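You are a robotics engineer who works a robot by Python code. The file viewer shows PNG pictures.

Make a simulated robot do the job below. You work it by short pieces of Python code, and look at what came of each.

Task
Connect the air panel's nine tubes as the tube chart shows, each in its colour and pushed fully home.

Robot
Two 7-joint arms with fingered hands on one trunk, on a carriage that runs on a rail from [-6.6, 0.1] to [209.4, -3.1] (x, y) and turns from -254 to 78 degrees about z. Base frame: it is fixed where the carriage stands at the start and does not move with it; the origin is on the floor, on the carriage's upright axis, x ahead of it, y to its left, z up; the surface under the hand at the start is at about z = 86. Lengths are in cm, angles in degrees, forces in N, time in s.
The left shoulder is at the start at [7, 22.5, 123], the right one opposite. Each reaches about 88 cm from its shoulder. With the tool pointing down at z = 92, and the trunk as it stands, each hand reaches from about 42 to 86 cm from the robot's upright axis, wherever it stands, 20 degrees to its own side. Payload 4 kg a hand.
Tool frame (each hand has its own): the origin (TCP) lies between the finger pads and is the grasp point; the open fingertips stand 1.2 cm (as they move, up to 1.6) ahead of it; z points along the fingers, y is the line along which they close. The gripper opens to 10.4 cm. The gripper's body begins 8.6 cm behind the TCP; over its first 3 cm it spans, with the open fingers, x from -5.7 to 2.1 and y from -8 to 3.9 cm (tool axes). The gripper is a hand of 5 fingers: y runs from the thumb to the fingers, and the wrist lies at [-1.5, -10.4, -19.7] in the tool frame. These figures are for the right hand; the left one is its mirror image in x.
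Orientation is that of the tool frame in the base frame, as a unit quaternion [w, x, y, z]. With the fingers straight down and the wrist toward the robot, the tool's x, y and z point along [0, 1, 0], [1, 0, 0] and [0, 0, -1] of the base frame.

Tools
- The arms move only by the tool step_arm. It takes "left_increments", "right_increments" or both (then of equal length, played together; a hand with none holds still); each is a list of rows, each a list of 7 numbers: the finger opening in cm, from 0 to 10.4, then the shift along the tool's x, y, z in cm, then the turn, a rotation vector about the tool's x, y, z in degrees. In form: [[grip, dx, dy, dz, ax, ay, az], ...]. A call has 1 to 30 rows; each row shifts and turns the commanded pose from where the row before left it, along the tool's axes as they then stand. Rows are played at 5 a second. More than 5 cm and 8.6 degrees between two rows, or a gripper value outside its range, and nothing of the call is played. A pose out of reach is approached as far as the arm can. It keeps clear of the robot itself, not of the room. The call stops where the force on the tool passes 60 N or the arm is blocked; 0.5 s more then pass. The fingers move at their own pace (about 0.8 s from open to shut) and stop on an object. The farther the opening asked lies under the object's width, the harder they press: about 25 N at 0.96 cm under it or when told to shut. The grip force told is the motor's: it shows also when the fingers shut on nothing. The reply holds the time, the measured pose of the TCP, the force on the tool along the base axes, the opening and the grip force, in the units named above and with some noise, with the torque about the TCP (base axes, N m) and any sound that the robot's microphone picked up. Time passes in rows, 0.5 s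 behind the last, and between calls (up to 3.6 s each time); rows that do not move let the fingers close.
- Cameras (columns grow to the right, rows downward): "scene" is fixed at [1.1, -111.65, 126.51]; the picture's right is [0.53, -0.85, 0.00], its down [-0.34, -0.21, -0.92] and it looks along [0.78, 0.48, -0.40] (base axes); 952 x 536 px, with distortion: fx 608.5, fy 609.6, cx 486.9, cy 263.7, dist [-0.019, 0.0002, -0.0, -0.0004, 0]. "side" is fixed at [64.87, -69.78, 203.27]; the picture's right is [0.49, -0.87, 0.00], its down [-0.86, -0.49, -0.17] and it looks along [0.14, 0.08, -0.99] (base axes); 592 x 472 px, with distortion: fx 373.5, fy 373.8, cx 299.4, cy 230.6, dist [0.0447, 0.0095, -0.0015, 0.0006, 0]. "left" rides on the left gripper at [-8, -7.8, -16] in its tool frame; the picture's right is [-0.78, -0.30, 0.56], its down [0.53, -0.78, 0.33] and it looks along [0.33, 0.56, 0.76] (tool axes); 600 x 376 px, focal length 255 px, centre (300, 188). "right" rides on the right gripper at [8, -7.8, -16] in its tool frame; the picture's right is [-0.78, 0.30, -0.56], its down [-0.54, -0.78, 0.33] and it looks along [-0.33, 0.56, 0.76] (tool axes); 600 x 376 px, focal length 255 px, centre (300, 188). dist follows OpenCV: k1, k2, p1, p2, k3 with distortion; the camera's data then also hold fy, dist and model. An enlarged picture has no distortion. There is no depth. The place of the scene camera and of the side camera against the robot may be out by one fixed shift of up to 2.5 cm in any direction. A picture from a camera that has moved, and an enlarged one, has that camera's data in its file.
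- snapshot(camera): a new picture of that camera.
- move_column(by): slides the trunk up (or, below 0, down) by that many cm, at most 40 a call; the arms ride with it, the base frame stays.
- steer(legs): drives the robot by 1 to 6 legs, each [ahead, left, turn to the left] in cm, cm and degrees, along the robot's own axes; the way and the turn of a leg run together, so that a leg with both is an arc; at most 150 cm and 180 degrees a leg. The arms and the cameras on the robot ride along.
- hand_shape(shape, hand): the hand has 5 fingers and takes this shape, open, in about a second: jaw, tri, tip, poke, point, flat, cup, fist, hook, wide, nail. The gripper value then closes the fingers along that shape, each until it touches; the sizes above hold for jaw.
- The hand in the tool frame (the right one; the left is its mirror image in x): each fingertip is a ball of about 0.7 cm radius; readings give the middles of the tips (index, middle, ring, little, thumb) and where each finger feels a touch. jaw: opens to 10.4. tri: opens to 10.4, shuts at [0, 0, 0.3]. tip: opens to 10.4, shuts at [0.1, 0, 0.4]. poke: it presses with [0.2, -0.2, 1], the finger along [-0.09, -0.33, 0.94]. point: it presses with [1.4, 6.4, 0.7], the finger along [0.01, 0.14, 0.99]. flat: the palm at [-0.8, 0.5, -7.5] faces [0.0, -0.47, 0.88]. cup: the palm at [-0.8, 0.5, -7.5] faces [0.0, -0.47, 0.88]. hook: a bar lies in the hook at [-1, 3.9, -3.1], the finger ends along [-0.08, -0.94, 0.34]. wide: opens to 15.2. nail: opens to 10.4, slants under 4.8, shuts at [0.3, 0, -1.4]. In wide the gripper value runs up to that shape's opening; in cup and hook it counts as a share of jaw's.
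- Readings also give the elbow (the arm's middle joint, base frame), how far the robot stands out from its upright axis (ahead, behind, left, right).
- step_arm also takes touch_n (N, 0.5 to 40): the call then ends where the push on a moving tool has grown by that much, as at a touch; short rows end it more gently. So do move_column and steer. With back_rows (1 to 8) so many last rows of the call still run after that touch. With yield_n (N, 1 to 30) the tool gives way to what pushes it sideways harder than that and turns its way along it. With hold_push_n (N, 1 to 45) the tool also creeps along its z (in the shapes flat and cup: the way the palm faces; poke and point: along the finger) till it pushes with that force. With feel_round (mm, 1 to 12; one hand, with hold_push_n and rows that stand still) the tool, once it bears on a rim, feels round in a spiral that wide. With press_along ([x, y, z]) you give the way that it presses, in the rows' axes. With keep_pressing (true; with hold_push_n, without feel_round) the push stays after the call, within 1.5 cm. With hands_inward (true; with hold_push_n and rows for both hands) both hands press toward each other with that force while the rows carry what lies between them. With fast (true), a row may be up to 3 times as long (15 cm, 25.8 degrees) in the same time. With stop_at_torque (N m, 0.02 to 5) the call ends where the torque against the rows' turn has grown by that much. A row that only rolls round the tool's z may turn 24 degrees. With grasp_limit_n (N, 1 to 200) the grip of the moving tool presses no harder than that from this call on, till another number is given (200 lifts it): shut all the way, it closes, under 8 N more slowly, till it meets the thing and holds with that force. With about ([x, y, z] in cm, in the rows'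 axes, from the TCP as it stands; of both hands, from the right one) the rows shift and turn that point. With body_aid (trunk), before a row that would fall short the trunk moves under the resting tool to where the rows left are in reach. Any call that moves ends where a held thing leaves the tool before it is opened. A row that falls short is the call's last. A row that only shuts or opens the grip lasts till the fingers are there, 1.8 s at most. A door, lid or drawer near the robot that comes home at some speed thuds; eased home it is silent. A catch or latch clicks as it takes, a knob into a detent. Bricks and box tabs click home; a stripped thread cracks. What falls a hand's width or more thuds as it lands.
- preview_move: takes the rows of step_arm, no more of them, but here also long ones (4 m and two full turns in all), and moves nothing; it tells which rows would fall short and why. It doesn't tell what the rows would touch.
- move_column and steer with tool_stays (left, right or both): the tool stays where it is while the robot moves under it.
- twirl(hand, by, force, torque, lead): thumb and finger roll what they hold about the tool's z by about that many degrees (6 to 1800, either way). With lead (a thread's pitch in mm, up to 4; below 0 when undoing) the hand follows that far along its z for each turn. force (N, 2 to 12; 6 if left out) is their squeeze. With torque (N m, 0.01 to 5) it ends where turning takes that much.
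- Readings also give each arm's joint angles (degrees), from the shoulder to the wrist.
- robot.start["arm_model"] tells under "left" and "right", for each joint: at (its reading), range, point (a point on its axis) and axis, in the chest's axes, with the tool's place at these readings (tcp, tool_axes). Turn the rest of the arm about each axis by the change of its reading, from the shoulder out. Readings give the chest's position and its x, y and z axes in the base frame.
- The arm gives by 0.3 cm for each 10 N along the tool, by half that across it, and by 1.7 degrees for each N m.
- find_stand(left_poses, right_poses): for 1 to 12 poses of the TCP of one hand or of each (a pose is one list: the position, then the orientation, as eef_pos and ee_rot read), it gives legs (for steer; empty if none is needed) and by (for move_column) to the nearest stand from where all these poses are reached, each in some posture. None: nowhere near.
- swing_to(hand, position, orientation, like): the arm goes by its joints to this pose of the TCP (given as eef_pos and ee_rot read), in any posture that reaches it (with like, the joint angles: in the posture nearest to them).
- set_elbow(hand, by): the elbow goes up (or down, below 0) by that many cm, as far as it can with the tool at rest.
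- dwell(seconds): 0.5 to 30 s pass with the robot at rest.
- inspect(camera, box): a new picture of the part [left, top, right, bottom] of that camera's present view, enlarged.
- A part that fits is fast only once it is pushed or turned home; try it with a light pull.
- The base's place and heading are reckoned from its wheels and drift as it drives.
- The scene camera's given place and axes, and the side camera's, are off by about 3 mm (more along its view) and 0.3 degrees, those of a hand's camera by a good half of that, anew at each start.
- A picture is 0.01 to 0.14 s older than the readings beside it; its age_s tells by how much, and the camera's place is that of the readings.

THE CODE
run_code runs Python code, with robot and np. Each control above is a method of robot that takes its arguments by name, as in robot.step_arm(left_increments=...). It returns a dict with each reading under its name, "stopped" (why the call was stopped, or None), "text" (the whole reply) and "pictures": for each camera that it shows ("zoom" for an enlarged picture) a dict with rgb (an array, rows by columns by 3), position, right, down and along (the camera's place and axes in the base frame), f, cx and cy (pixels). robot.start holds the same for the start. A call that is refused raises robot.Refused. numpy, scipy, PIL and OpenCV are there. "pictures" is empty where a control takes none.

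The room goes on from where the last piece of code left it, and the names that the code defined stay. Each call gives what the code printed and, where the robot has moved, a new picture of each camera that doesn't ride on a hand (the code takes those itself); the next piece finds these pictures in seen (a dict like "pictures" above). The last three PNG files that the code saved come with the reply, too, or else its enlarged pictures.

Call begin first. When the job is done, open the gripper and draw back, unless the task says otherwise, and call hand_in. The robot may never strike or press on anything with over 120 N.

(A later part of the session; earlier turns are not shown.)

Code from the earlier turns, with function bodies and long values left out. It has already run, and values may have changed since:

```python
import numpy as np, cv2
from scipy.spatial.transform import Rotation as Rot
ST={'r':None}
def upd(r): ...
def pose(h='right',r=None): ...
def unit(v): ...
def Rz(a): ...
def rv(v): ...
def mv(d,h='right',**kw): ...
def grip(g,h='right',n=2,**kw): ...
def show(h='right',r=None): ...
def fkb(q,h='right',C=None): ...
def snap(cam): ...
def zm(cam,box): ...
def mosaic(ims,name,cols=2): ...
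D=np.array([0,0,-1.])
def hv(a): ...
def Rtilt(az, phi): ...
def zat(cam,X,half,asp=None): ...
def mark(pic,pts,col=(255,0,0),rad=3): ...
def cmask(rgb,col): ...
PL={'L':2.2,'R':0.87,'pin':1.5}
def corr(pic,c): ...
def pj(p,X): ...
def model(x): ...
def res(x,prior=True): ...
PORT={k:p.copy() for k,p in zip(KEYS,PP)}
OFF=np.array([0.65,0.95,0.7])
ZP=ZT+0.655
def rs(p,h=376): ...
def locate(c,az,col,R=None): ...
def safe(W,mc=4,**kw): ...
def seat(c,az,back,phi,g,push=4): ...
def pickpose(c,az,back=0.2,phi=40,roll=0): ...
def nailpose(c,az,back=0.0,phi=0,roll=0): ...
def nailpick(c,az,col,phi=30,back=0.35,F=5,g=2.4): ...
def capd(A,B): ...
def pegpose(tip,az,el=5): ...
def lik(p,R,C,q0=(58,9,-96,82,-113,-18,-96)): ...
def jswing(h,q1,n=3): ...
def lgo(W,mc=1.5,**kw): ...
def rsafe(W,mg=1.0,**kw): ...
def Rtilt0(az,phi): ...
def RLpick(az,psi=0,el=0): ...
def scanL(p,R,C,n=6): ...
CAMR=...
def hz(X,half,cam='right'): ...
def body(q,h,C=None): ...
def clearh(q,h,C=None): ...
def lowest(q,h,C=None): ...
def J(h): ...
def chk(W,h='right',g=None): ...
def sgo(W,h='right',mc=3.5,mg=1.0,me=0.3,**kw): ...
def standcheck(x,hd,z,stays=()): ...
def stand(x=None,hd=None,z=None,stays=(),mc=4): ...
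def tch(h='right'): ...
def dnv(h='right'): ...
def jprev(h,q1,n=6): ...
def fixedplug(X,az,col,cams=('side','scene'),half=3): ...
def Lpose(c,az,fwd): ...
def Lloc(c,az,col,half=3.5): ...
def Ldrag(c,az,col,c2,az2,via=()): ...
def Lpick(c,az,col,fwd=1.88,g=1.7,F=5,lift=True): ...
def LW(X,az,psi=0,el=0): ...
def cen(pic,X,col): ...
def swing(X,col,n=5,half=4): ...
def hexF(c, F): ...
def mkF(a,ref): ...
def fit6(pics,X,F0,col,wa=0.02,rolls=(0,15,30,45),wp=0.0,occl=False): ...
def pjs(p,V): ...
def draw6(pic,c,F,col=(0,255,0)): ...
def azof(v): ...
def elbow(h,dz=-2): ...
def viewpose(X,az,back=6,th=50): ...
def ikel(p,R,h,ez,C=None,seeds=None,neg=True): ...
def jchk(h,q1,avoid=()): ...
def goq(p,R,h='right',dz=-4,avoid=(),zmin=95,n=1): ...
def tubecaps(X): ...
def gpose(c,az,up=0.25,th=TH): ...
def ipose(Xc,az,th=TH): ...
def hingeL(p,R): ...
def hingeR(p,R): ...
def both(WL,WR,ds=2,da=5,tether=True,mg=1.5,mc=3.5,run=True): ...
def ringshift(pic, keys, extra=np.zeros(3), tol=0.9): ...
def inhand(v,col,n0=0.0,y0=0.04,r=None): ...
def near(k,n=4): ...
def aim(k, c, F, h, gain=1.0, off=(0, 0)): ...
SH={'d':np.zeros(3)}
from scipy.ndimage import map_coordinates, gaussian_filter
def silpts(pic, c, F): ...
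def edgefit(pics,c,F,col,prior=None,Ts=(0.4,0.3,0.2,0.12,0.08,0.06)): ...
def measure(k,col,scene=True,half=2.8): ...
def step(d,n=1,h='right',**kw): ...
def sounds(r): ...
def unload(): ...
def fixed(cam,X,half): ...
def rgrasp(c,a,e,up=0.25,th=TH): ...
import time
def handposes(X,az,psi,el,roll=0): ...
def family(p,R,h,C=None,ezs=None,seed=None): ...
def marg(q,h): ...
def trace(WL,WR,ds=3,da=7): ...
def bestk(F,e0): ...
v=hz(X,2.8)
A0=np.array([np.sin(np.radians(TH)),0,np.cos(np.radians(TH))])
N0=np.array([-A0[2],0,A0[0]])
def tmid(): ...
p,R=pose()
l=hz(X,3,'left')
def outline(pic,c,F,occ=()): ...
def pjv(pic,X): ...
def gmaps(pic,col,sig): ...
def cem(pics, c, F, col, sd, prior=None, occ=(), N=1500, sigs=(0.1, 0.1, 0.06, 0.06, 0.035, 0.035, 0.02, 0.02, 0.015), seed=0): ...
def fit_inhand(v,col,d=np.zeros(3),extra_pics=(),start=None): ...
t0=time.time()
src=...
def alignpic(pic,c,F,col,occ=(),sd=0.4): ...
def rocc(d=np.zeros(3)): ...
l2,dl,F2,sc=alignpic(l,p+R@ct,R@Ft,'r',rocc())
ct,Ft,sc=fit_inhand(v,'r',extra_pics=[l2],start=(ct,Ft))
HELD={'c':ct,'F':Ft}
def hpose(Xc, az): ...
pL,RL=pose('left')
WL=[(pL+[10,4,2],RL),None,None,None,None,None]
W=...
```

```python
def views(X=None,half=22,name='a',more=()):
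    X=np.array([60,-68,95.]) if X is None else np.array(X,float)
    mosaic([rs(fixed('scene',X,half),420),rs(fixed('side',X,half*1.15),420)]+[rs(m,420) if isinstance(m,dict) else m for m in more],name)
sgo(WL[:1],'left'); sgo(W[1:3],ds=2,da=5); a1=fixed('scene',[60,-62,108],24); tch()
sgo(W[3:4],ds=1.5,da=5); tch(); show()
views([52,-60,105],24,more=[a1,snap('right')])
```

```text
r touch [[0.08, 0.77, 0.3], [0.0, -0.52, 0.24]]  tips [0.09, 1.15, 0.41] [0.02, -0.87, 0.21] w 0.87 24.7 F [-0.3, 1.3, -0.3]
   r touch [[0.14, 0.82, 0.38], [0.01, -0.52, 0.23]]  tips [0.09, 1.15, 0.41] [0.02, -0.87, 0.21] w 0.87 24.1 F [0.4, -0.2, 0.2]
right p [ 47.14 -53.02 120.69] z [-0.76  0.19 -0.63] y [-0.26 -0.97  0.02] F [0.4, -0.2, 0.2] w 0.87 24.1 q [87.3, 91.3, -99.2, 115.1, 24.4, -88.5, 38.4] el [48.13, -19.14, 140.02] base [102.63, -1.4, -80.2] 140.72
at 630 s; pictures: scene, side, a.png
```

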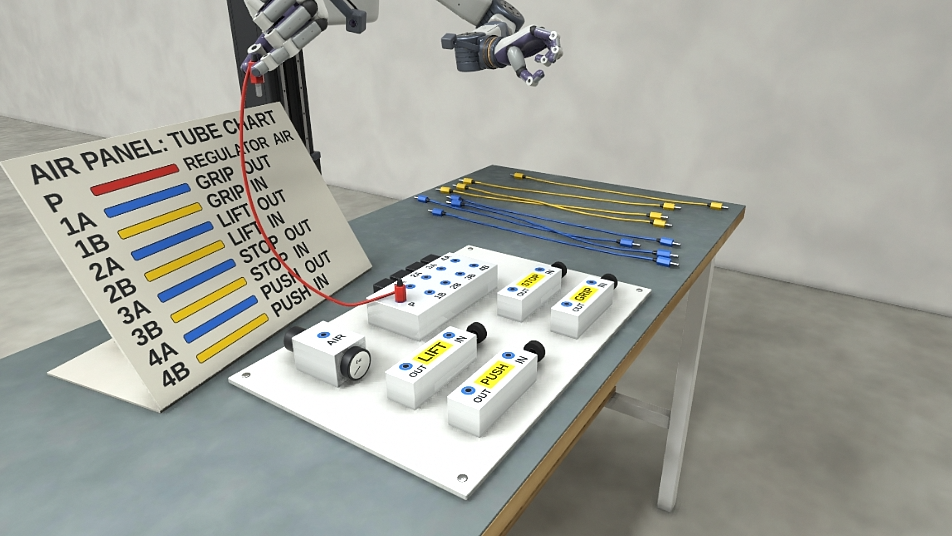

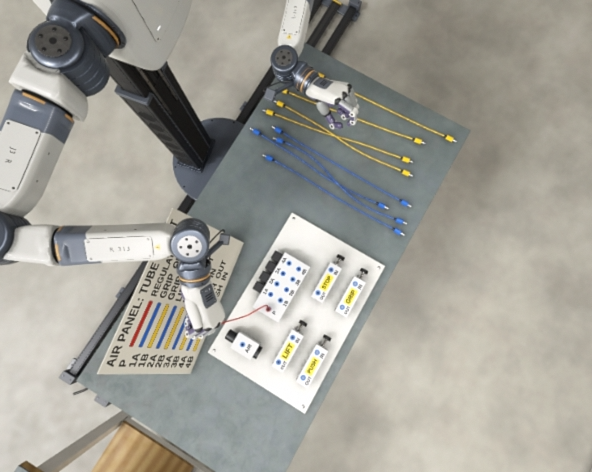

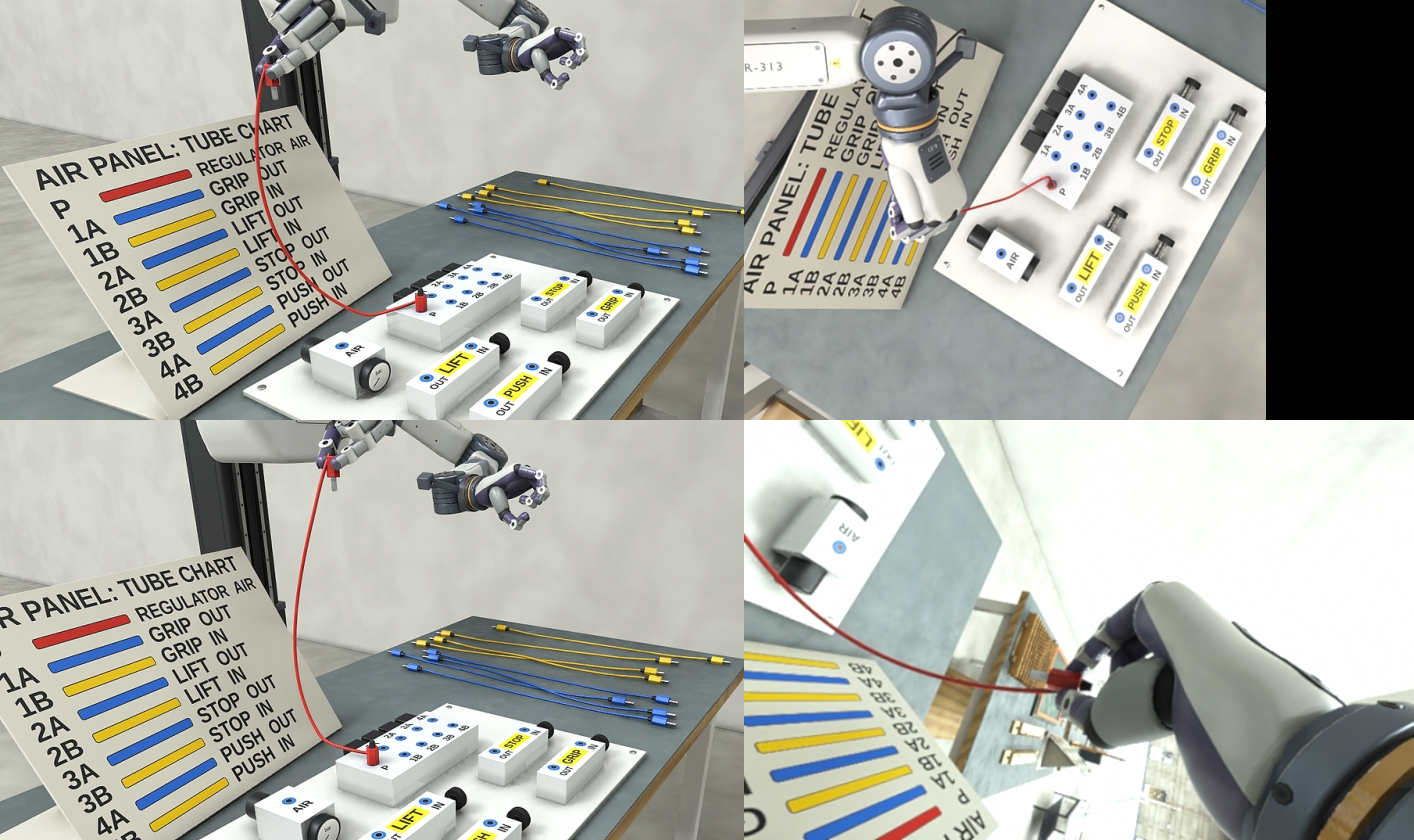

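```python
sgo([hpose([45,-54,109],157)],ds=1.2,da=4); a1=fixed('scene',[50,-58,98],14); tch()
sgo([hpose([44,-58,102],152)],ds=1.0,da=4); tch(); show()
views([48,-58,95],14,more=[a1,snap('right')])
```

```text
r touch [[-0.07, 0.79, 0.42], [0.0, -0.48, 0.29]]  tips [0.09, 1.15, 0.41] [0.02, -0.87, 0.21] w 0.87 24.9 F [-0.4, -0.3, -0.7]
   r touch [[0.13, 0.82, 0.42], [0.07, -0.47, 0.2]]  tips [0.09, 1.15, 0.41] [0.02, -0.87, 0.21] w 0.87 25.1 F [-0.1, -0.1, -0.6]
right p [ 44.45 -58.26 102.67] z [-0.69  0.35 -0.63] y [-0.47 -0.88  0.03] F [-0.1, -0.1, -0.6] w 0.87 25.1 q [70.2, 67.6, -106.4, 80.1, 25.8, -79.0, 61.9] el [53.24, -30.51, 134.68] base [102.63, -1.4, -80.2] 140.09
at 635 s; pictures: scene, side, a.png
```

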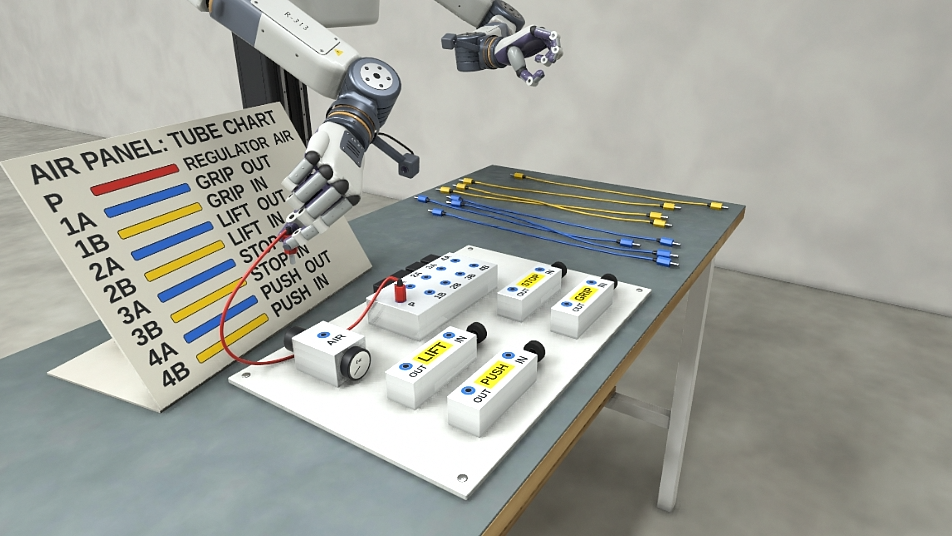

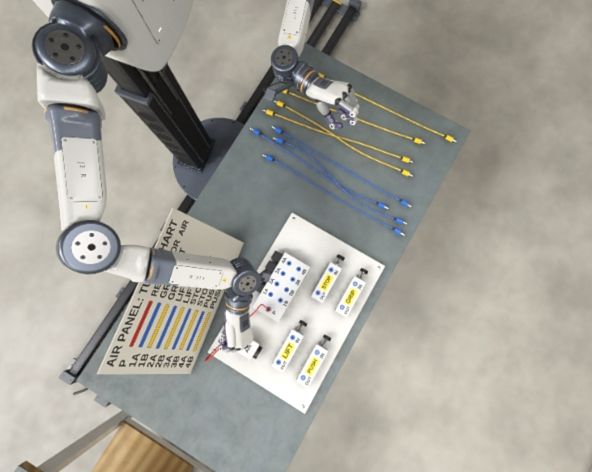

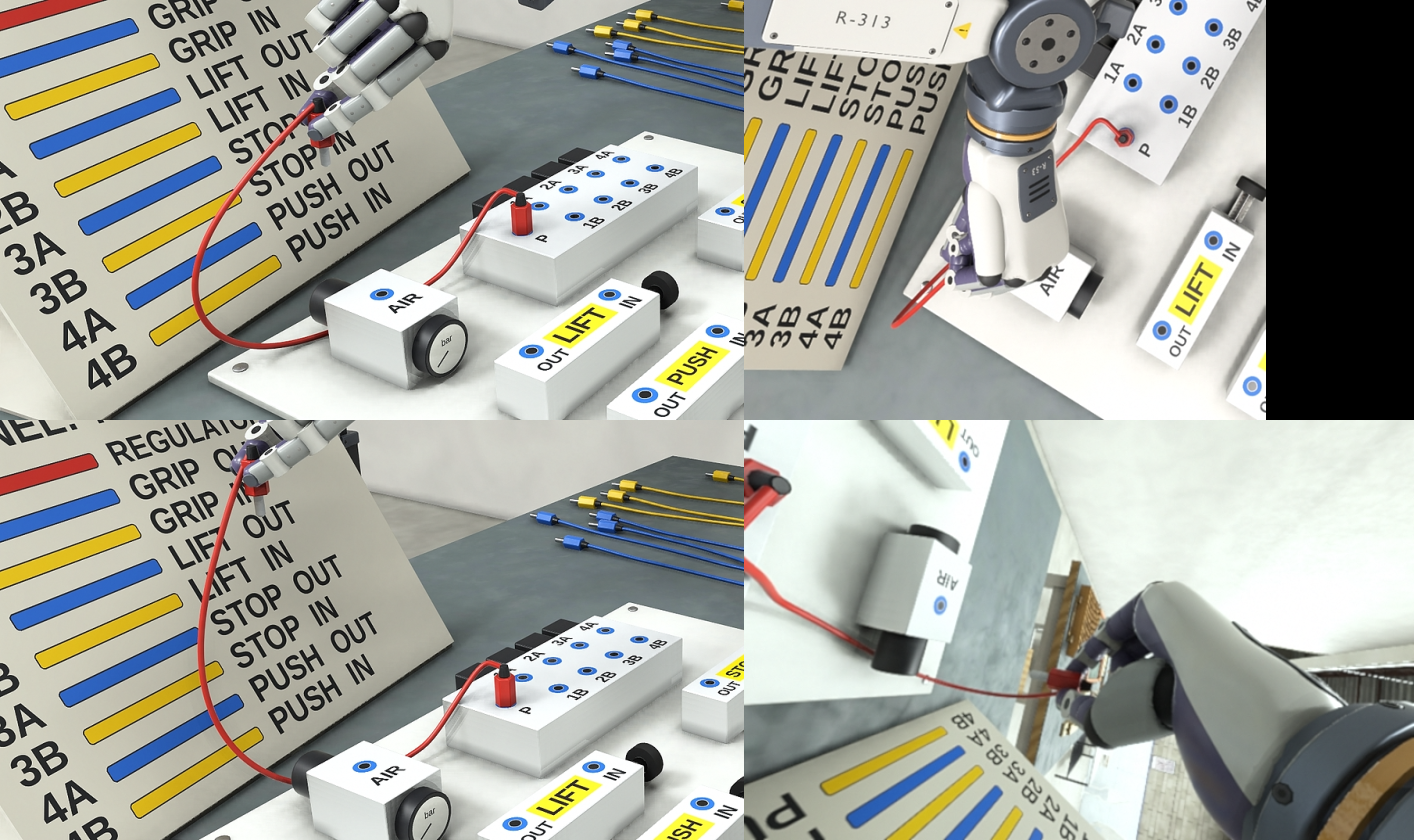

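```python
src='''
def measure(k,col,scene=True,half=2.8,first=False):
    upd(robot.dwell(seconds=0.5)); p,R=pose(); X=p+R@HELD['c']; mid=(X+[0,0,1]+PORT[k]-SH['d'])/2
    v=hz(mid,half); q,used=ringshift(v,near(k),SH['d'])
    if q is None: q=dict(v); q['shift']=SH['d']; q['position']=v['position']+SH['d']; print('NO RING')
    d=q['shift']; SH['d']=d
    s=zat('scene',mid+d-OFF,half); qs,us=ringshift(s,near(k),SH.get('s',OFF))
    if qs is None: qs=dict(s); qs['position']=s['position']+SH.get('s',OFF)
    else: SH['s']=qs['shift']
    ct,Ft,sc=fit_inhand(q,col,d,extra_pics=[qs] if (scene and us) else [],start=None if HELD['F'] is None else (HELD['c'],HELD['F']))
    c=p+d+R@ct; F=R@Ft; tip=c+F[:,2]*(PL['L']/2+PL['pin']); rel=tip-PORT[k]; HELD['c']=ct; HELD['F']=Ft
    print(k,'tip-port',rel,'axis',F[:,2],'rings',used,us,'shift',d,'intool',ct,Ft[:,2],'score',sc)
    return rel,c-d,F,[mark(draw6(q,c,F),[PORT[k]]),rs(mark(draw6(qs,c,F),[PORT[k]]))]
'''
open('lib7.py','a').write(src); exec(src)
sgo([hpose(PORT['AIR']-SH['d']+[0,0,6],150),hpose(PORT['AIR']-SH['d']+[0,0,4.2],150)],ds=1.0,da=3)
rel,c,F,ims=measure('AIR','r',half=3.2); mosaic(ims,'a')
```

```text
miss 0.32 0.3
AIR tip-port [ 0.18 -0.07  2.  ] axis [ 0.02  0.01 -1.  ] rings ['AIR'] ['AIR'] shift [-0.18  0.13  0.04] intool [0.49 0.05 0.49] [ 0.78 -0.05  0.62] score [[0.6, 0.55, 0.57], [0.37, 0.52, 0.11]]
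at 637 s; pictures: scene, side, a.png
```

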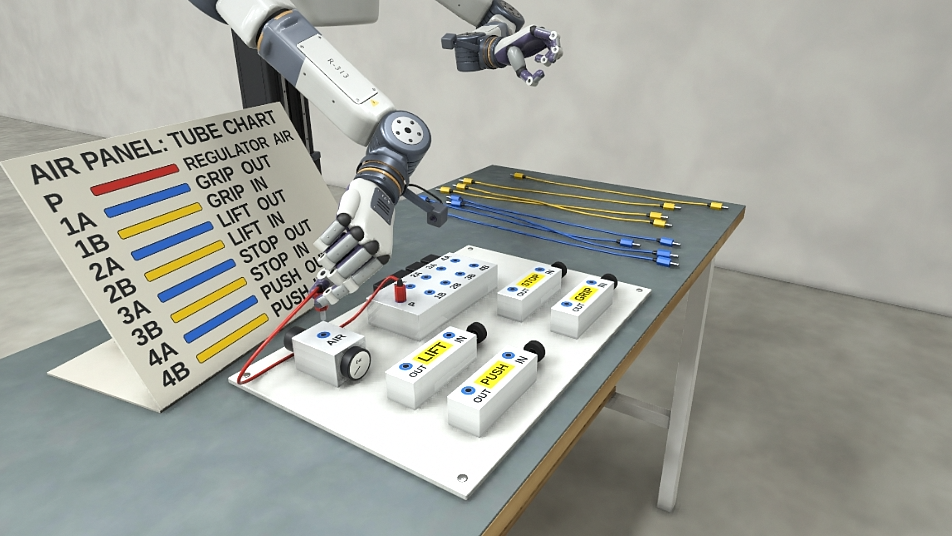

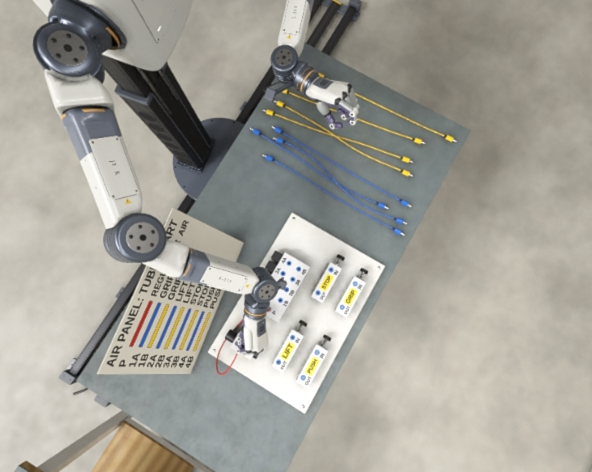

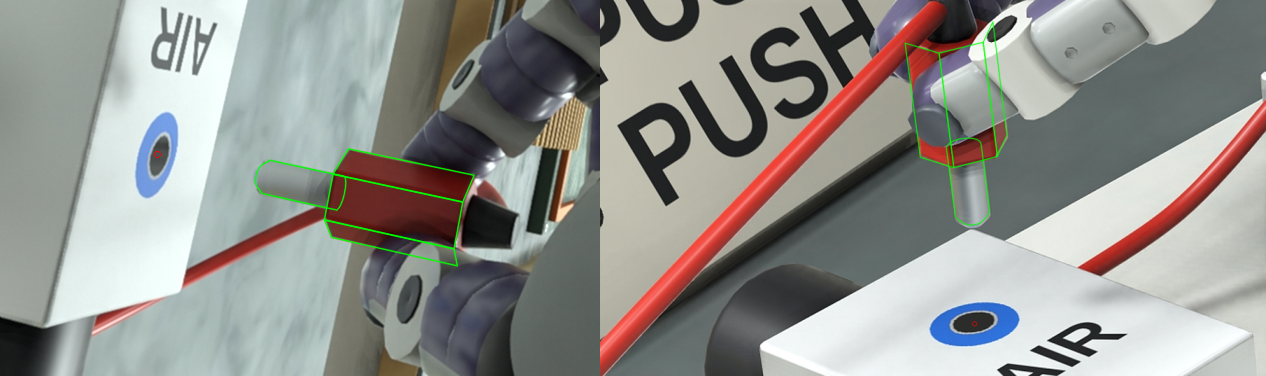

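```python
sgo([aim('AIR',c,F,0.7)],ds=0.7,da=2)
rel,c,F,ims=measure('AIR','r'); mosaic(ims,'a'); tch()
```

```text
AIR tip-port [0.16 0.14 0.63] axis [ 0.26 -0.01 -0.97] rings ['AIR'] ['AIR'] shift [-0.36 -0.05  0.05] intool [ 0.32 -0.03  0.76] [ 0.89 -0.16  0.42] score [[0.59, 0.55, 0.64], [0.03, 0.33, 0.14]]
   r touch [[0.13, 0.77, 0.38], [-0.03, -0.47, 0.22]]  tips [0.09, 1.15, 0.41] [0.02, -0.87, 0.21] w 0.87 25.4 F [-0.41, -0.17, 0.09]
at 639 s; pictures: scene, side, a.png
```

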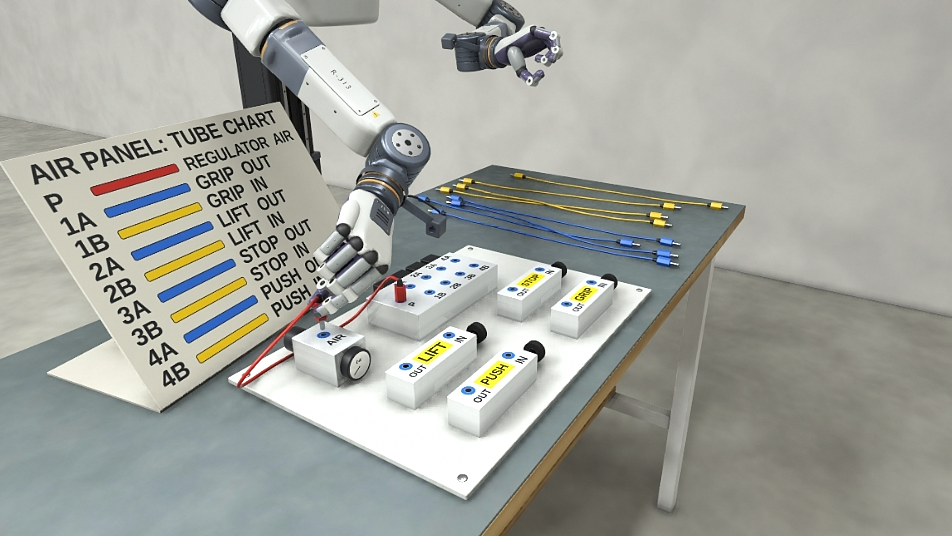

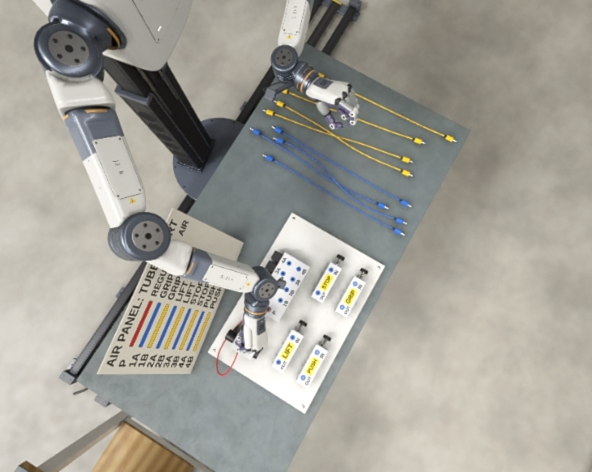

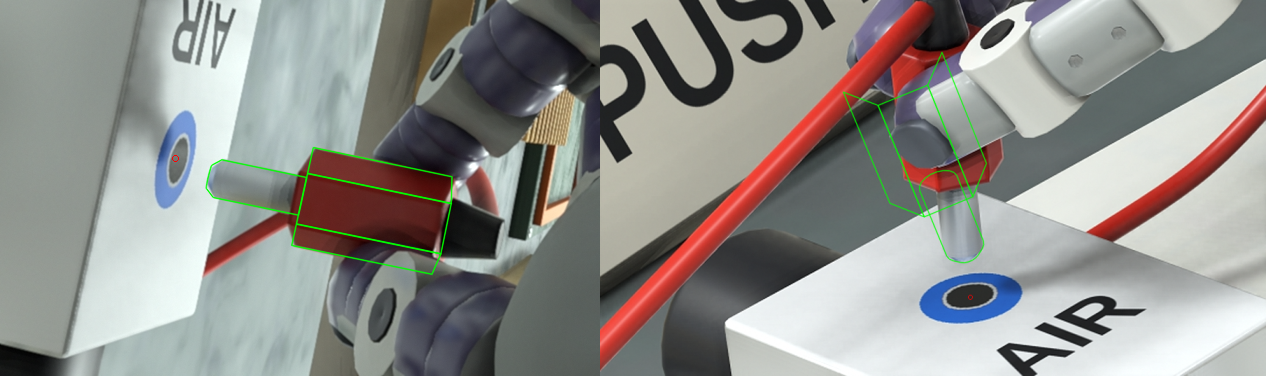

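```python
src='''
def scoreat(pic,cs,F,col,occ,sg,wk=(0.6,1.0,0.5)):
    K,P,Nn,s=outline(pic,cs[len(cs)//2],F,occ); mx,my,t0,t1=gmaps(pic,col,max(1.0,sg*s))
    u,v=pjv(pic,cs[:,None]+(P@F.T)[None]); u=u.astype(np.float32); v=v.astype(np.float32); g=lambda A:cv2.remap(A,u,v,cv2.INTER_LINEAR,borderValue=0)
    eb=np.clip(-(g(mx)*Nn[:,0]+g(my)*Nn[:,1]),0,1); eg=np.clip(g(t0)*(Nn[:,0]**2-Nn[:,1]**2)+g(t1)*2*Nn[:,0]*Nn[:,1],0,1.2)
    return (np.where(K==0,eb,eg)*np.array(wk)[K]).sum(1)
def refit(v,col,sd=(.04,.03,.08,2,1.2,1.5)):
    p,R=pose(); ray_=unit(p+R@HELD['c']-v['position']); c0=p+R@HELD['c']; F0=R@HELD['F']
    def prior(cs,G):
        w=Rot.from_matrix(G@F0.T).as_rotvec(degrees=True); return (((cs-c0)@ray_)/0.03)**2+((w@F0[:,1])/sd[4])**2+((w@F0[:,2])/sd[5])**2
    c,F,sc=cem([v],c0,F0,col,[.08,.08,.12,3,2,2],prior,rocc(),N=800,sigs=(0.08,0.06,0.035,0.035,0.02,0.02,0.015))
    return R.T@(c-p),R.T@F,sc
def measure(k,col,scene=True,half=2.8,cam2='scene'):
    upd(robot.dwell(seconds=0.5)); p,R=pose(); X=p+R@HELD['c']; mid=(X+[0,0,1]+PORT[k]-SH['d'])/2
    v=hz(mid,half); ct,Ft,sc=refit(v,col); dc=ct-HELD['c']; HELD['c'],HELD['F']=ct,Ft
    q,used=ringshift(v,near(k),SH['d'])
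    if q is None: q=dict(v); q['shift']=SH['d']; q['position']=v['position']+SH['d']; print('NO RING')
    d=q['shift']; F=R@Ft; ray_=unit(PORT[k]-q['position']); ray_[2]=ray_[2]
    s=zat(cam2,mid+d-OFF,half); qs,us=ringshift(s,near(k),SH.get('s',OFF) if cam2=='scene' else OFF); t=0; mg=0
    if qs is None: qs=dict(s); qs['position']=s['position']+SH.get('s',OFF)
    elif cam2=='scene': SH['s']=qs['shift']
    if scene and us:
        ts=np.arange(-0.6,0.601,0.02); cs=p+d+R@ct+ts[:,None]*ray_; best=None
        sc2=np.max([scoreat(qs,cs+dz*qs['down'],F,col,rocc(d),0.025)-0.5*(dz/0.08)**2 for dz in np.arange(-0.16,0.161,0.04)],0)-0.5*(ts/0.25)**2
        i=sc2.argmax(); t=ts[i]; mg=sc2[i]-sc2[np.abs(ts-t)>0.15].max(); d=d+t*ray_; q['position']=q['position']+t*ray_
    SH['d']=d; c=p+d+R@ct; tip=c+F[:,2]*(PL['L']/2+PL['pin']); rel=tip-PORT[k]
    print(k,'tip-port',rel,'axis',F[:,2],'rings',len(used),len(us),'d',d,'t',round(t,2),'margin',round(mg,1),'in-hand',ct,dc,Ft[:,2],sc)
    return rel,c-d,F,[mark(draw6(q,c,F),[PORT[k]]),rs(mark(draw6(qs,c,F),[PORT[k]]))]
'''
open('lib7.py','a').write(src); exec(src)
HELD={'c':np.array([0.33,0.06,0.68]),'F':mkF([0.78,-0.04,0.63],np.array([-0.63,-0.06,0.77]))}
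rel,c,F,ims=measure('AIR','r'); mosaic(ims,'a')
```

```text
AIR tip-port [0.07 0.14 0.78] axis [ 0.    0.01 -1.  ] rings 1 1 d [ 0.19 -0.1   0.27] t -0.6 margin 17.2 in-hand [ 0.32 -0.03  0.74] [-0.01 -0.09  0.06] [ 0.78 -0.05  0.62] [[0.67, 0.49, 0.64]]
at 639 s; pictures: scene, side, a.png
```

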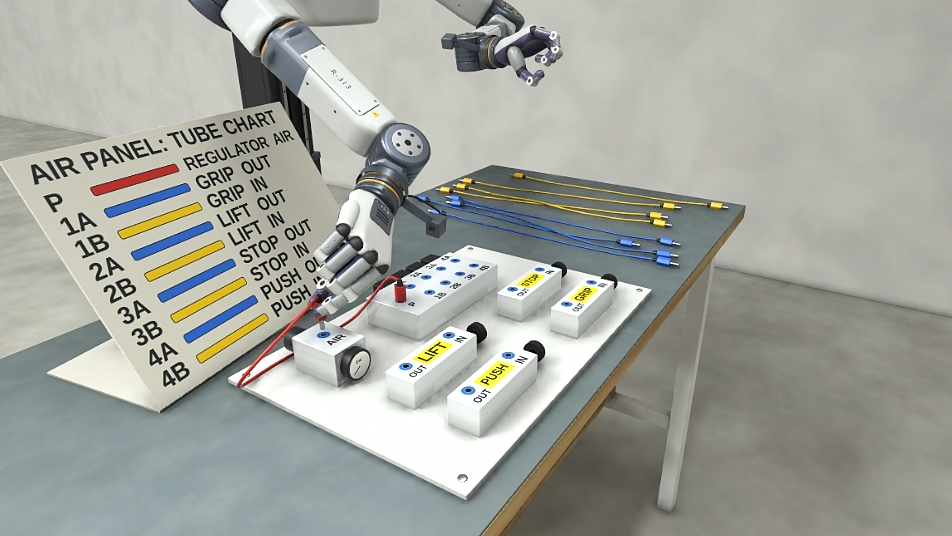

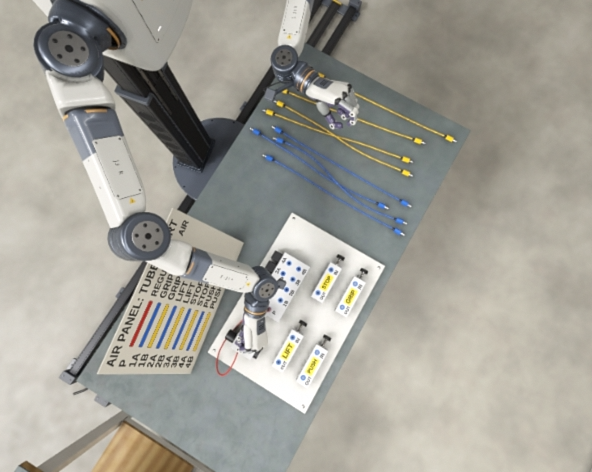

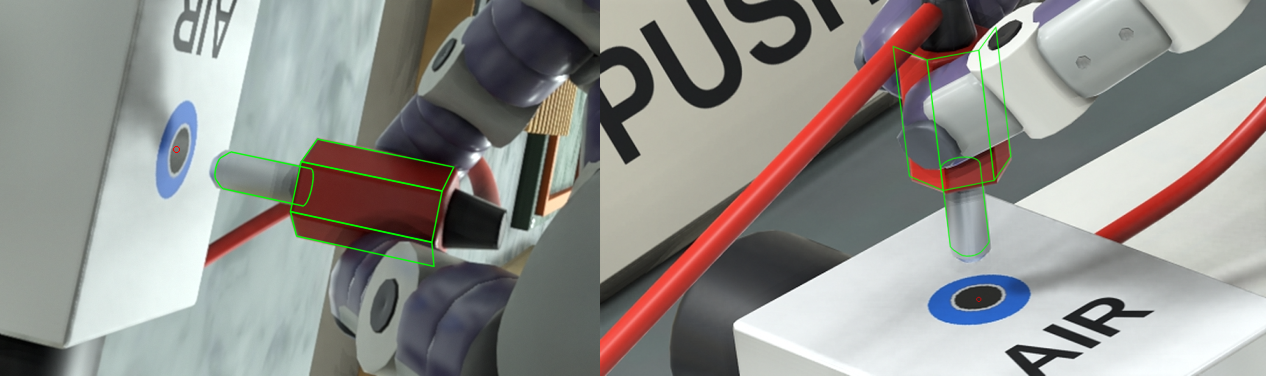

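```python
for i in range(4):
    upd(robot.dwell(seconds=0.5)); p,R=pose(); z_=zm('right',[200,150,320,225]); print(p,R.T@(z_['position']-p),Rot.from_matrix(CAMR['right'].T@R.T@np.stack([z_['right'],z_['down'],z_['along']],1)).as_rotvec(degrees=True),round(z_['cx']),round(z_['cy']))
for i in range(2): rel,c,F,ims=measure('AIR','r')
mosaic(ims,'a')
```

```text
[ 44.55 -61.5   95.07] [  8.12  -8.01 -16.12] [-0.02 -0.02 -0.08] 500 190
[ 44.56 -61.5   95.07] [  8.12  -8.   -16.11] [-0.02 -0.02 -0.09] 500 190
[ 44.56 -61.5   95.07] [  8.12  -8.01 -16.12] [-0.01 -0.02 -0.08] 500 190
[ 44.56 -61.5   95.07] [  8.12  -8.01 -16.12] [-0.01 -0.02 -0.09] 500 190
AIR tip-port [0.11 0.14 0.78] axis [ 0.01  0.01 -1.  ] rings 1 1 d [ 0.21 -0.11  0.27] t -0.02 margin 26.2 in-hand [ 0.32 -0.04  0.75] [-0.   -0.01  0.01] [ 0.78 -0.06  0.62] [[0.68, 0.47, 0.65]]
AIR tip-port [0.11 0.14 0.78] axis [ 0.02  0.   -1.  ] rings 1 1 d [ 0.2  -0.11  0.27] t 0.02 margin 25.7 in-hand [ 0.31 -0.03  0.75] [-0.01  0.    0.  ] [ 0.79 -0.06  0.61] [[0.7, 0.46, 0.64]]
at 642 s; pictures: scene, side, a.png
```

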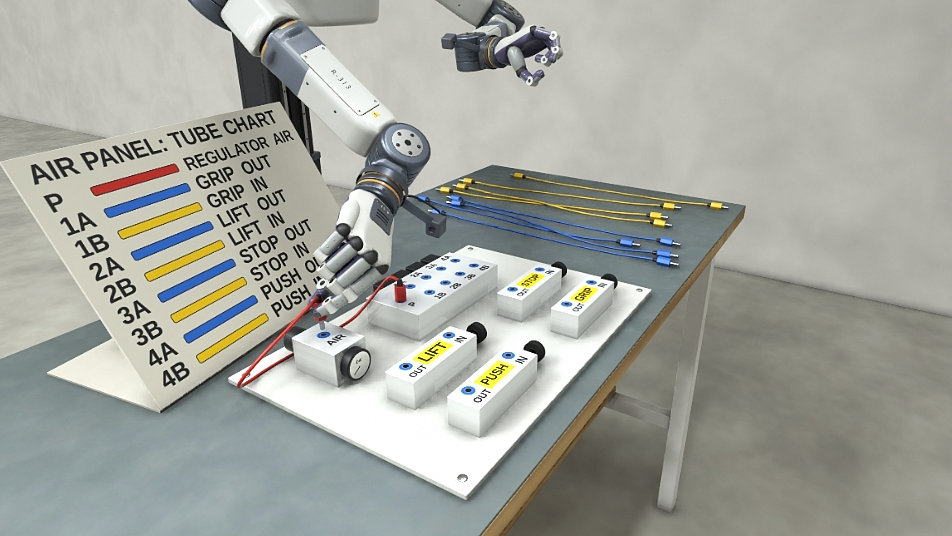

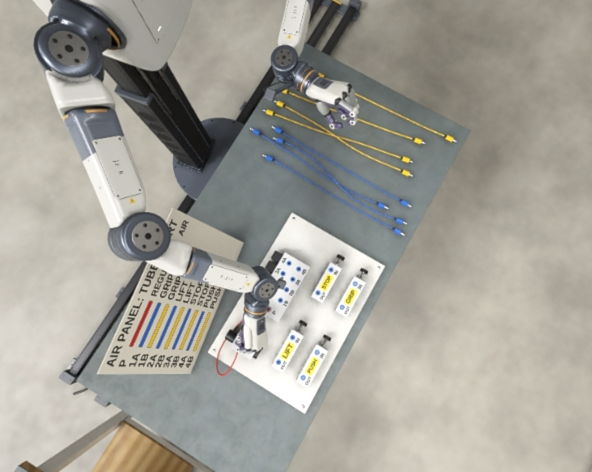

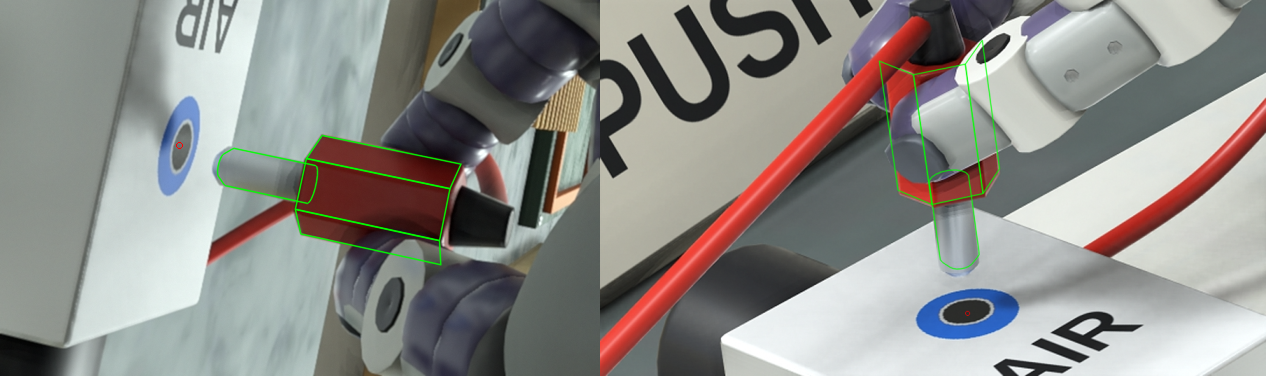

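```python
PL['pin']=1.5
def seat(k,rel):
    z0=pose()[0][2]-rel[2]          # TCP height at which the pin tip is at the mouth
    step([-rel[0],-rel[1],-(rel[2]-0.3)],n=2)
    r=step([0,0,-1.5],n=10,touch_n=4); print('depth',round(z0-pose()[0][2],2),r['right_ft_force'])
    r=upd(robot.step_arm(right_increments=[[0]*7]*10,hold_push_n=8,feel_round=2,press_along=dnv())); print('depth',round(z0-pose()[0][2],2),r['right_ft_force'],sounds(r))
    return z0
z0=seat('AIR',rel-[0,0,0.05]); tch()
def look(k,half=2.8): 
    X=PORT[k]+[0,0,1.4]; return [hz(X-SH['d'],half),rs(fixed('scene',X,half))]
mosaic(look('AIR'),'a')
```

```text
STOPPED: stopped in row 9 (right hand): the force on the tool changed by as much as was asked; the commanded pose now lies on the row's line, as far along as the tool got
depth 0.56 [0.3, -0.2, -2.5]
depth 1.09 [-0.3, 1.5, 8.7] []
   r touch [[0.11, 0.78, 0.34], [-0.04, -0.46, 0.18]]  tips [0.09, 1.15, 0.41] [0.0, -1.05, 0.2] w 0.73 24.8 F [-0.06, 1.42, 5.12]
at 662 s; pictures: scene, side, a.png
```

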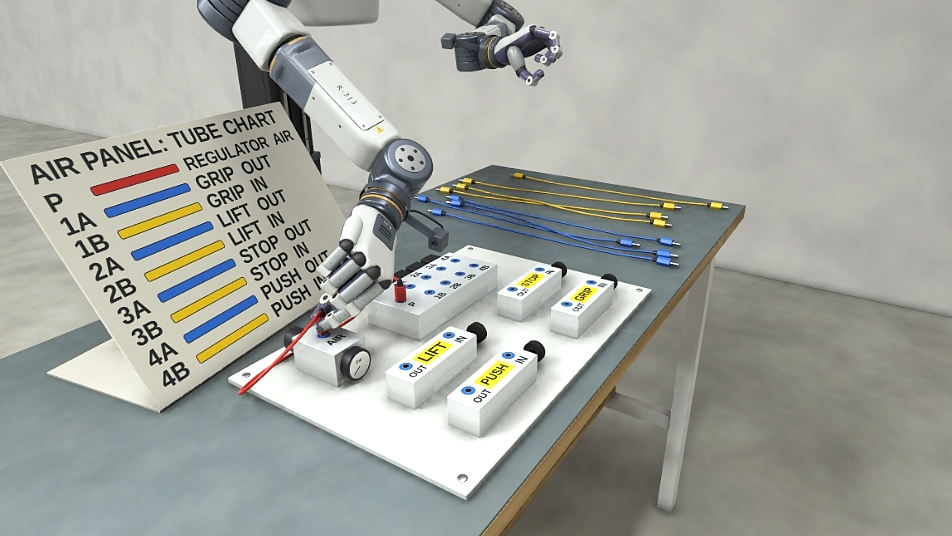

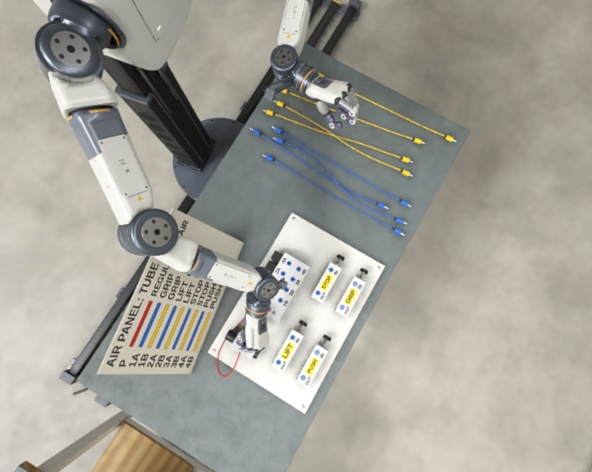

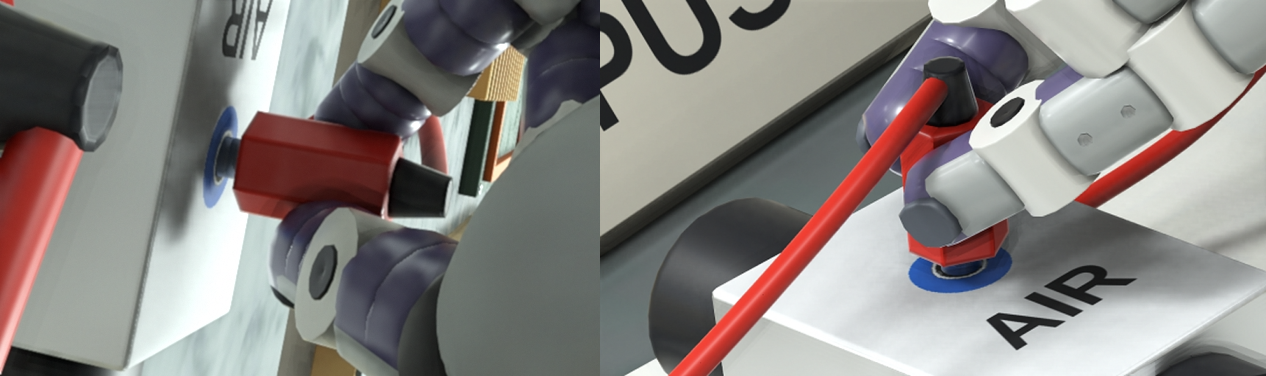

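```python
def home(z0,F=27,n=8):
    r=upd(robot.step_arm(right_increments=[[0]*7]*n,hold_push_n=F,press_along=dnv())); s=sounds(r)
    print('push',F,'depth',round(z0-pose()[0][2],2),r['right_ft_force'],s); return any('snap' in x for x in s)
ok=home(z0); tch(); print(unload()); mosaic(look('AIR'),'a')
```

```text
push 27 depth 2.14 [2.7, 1.7, 21.2] ['heard: snap']
   r touch [[-0.03, 0.78, 0.44], [-0.63, -0.37, 0.09]]  tips [0.09, 1.15, 0.41] [-0.63, -0.91, 0.1] w 0.73 25.1 F [0.38, 1.42, 17.11]
[ 1.64 -0.85  0.74]
at 670 s; pictures: scene, side, a.png
```

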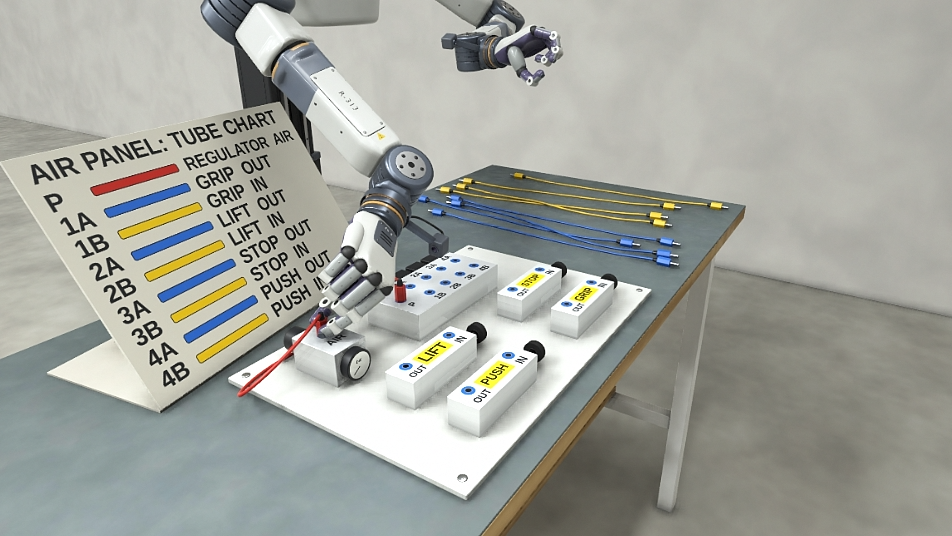

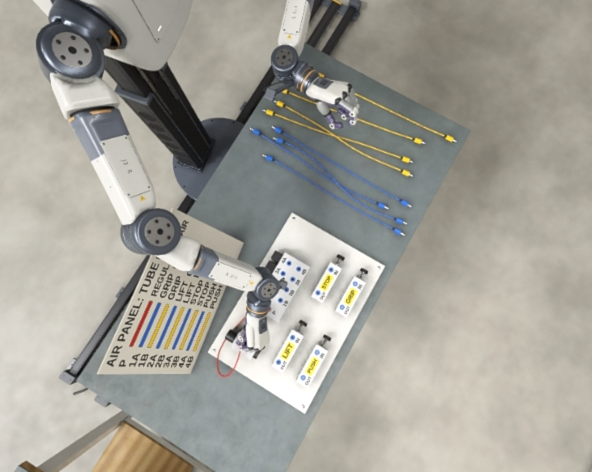

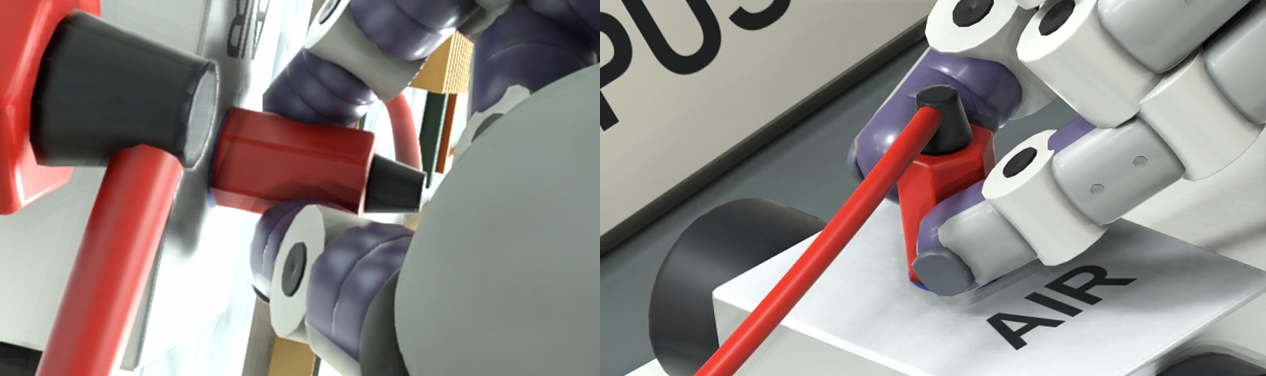

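```python
def release(k,back=3.5,pull=True,g=2.2):
    if pull:
        z=pose()[0][2]; r=step([0,0,0.5],n=5,touch_n=3); r=upd(robot.dwell(seconds=0.5)); print('pull',r['right_mean force'],'rose',round(pose()[0][2]-z,2)); step([0,0,z-pose()[0][2]],n=1)
    grip(g,n=2); p,R=pose(); sgo([(p-R[:,2]*back*0.5+[0,0,0.5],R),(p-R[:,2]*back+[0,0,1.5],R)],ds=1.0); tch()
release('AIR'); mv([0,0,4]); mosaic(look('AIR')+[rs(fixed('scene',PORT['P']+[0,0,1.4],3))],'a')
```

```text
STOPPED: stopped in row 4 (right hand): the force on the tool changed by as much as was asked; the commanded pose now lies on the row's line, as far along as the tool got
pull [1.0, -0.55, -1.19] rose 0.0
   r touch None  tips [0.15, 1.75, 0.39] [-0.11, -1.91, 0.27] w 2.14 0.1 F [-1.0, -1.2, 0.5]
at 676 s; pictures: scene, side, a.png
```

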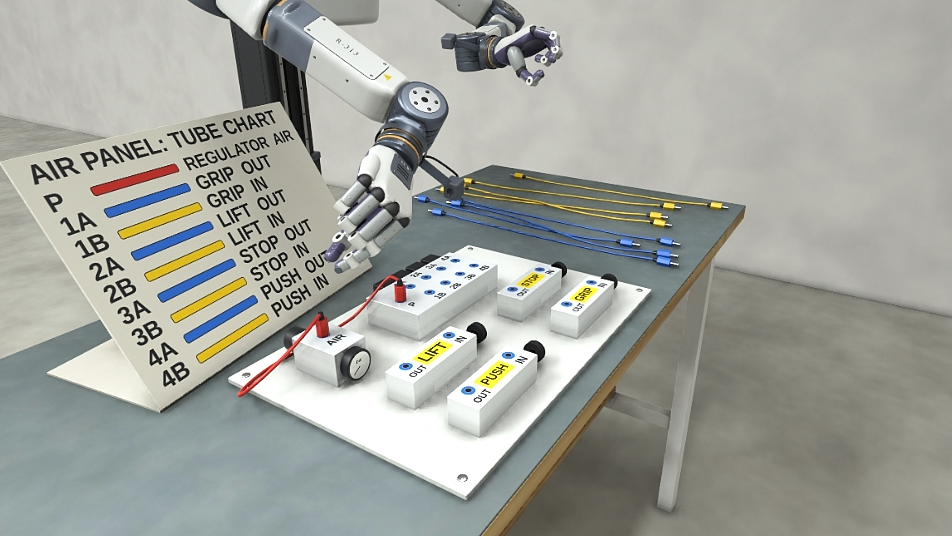

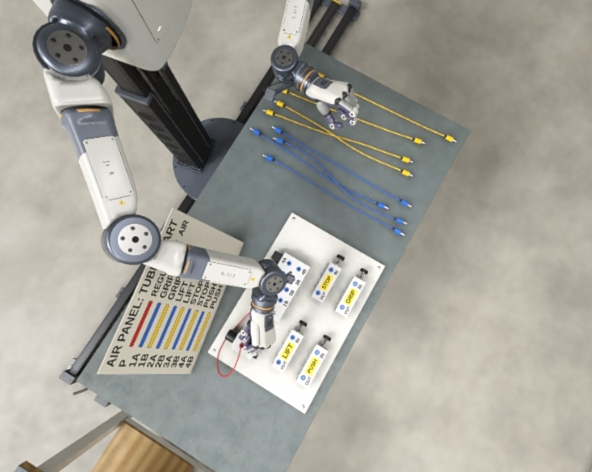

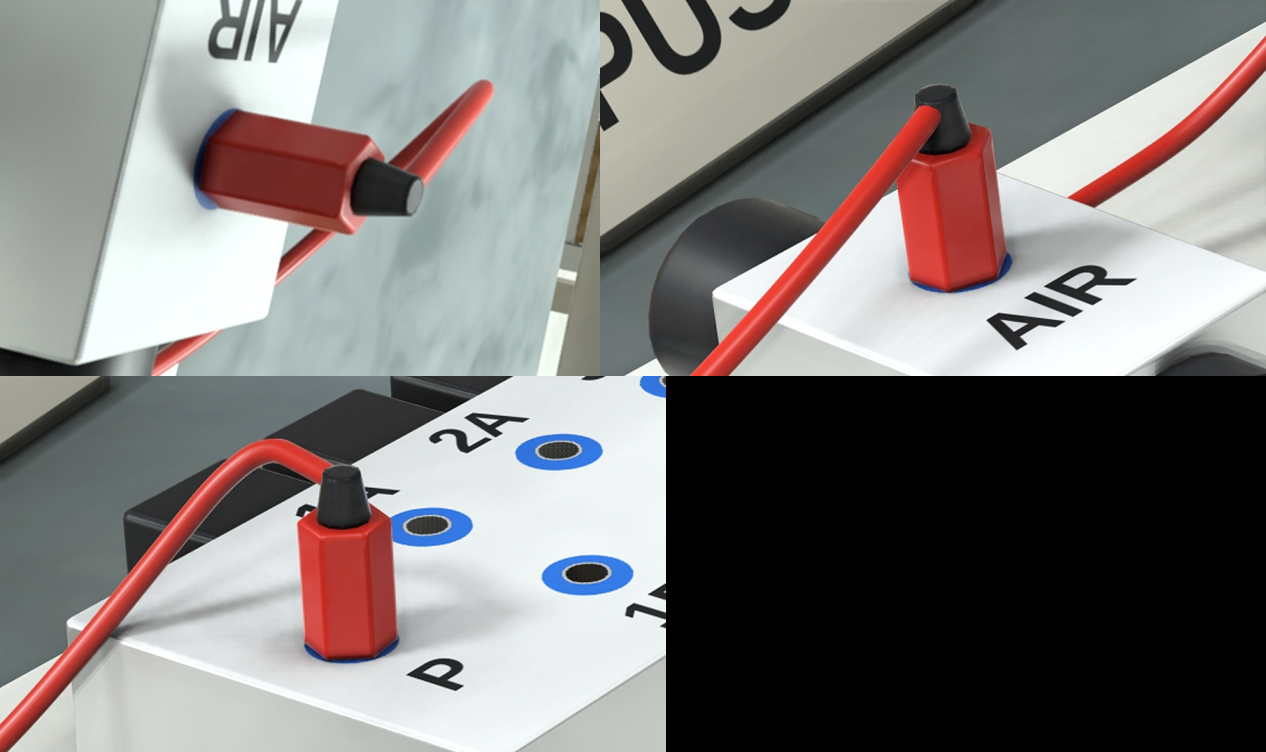

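```python
PARK=lambda:(np.array([ST['r']['robot x, y, heading'][0]-46,-63,124.]),Rtilt(-165,50))
p,R=pose(); sgo([(p+[3,-1,8],R),PARK()],g=2.6); show()
cY=np.array([132.35,-39.15,ZP])
for bx,hd in ((102.6,-80),(95,-80),(88,-80),(95,-90)):
    C=(np.array([bx,-1.4,140]),Rz(hd)); pp,RR=Lpose(cY,90,1.88)
    for ez in (128,118):
        q=ikel(pp,RR,'left',ez,C,seeds=[[10,30,-20,105,-10,-105,90]])
        print(bx,hd,ez,None if q is None else (np.round(q).astype(int).tolist(),round(marg(q,'left')),fkb(q,'left',C)[2][3].round()))
show('left')
t=fixed('side',[117,-58,86],34); mosaic([t,fixed('scene',[117,-58,86],22)],'a')
```

```text
miss 0.32 0.1
right p [ 56.81 -63.17 123.8 ] z [-0.74 -0.2  -0.64] y [ 0.26 -0.97  0.  ] F [0.5, 0.9, -0.3] w 2.41 0.0 q [90.1, 84.0, -94.3, 113.1, 29.8, -70.2, 19.3] el [48.95, -23.49, 139.87] base [102.63, -1.4, -80.2] 140.12
102.6 -80 128 ([61, 31, -117, 96, 44, -91, 167], 5, array([146., -27., 124.]))
102.6 -80 118 ([41, 35, -90, 97, 27, -102, 152], 13, array([147., -20., 118.]))
95 -80 128 ([67, 38, -126, 97, 44, -81, 164], 8, array([142., -26., 128.]))
95 -80 118 ([31, 43, -76, 97, 20, -97, 140], 18, array([142., -14., 118.]))
88 -80 128 ([62, 48, -118, 94, 38, -78, 154], 18, array([139., -21., 128.]))
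88 -80 118 ([22, 48, -60, 94, 15, -91, 129], 24, array([137., -10., 118.]))
95 -90 128 ([59, 52, -118, 103, 39, -83, 167], 5, array([143., -27., 128.]))
95 -90 118 ([13, 51, -57, 103, 16, -97, 141], 18, array([143., -15., 118.]))
left p [107.07 -59.45 115.22] z [-0.29 -0.78 -0.55] y [ 0.11 -0.6   0.79] F [0.6, 0.0, -0.9] w 2.11 0.0 q [53.3, 26.3, -89.6, 107.5, -41.0, -63.8, 111.5] el [142.88, -27.22, 121.14] base [102.63, -1.4, -80.2] 140.12
at 678 s; pictures: scene, side, a.png
```

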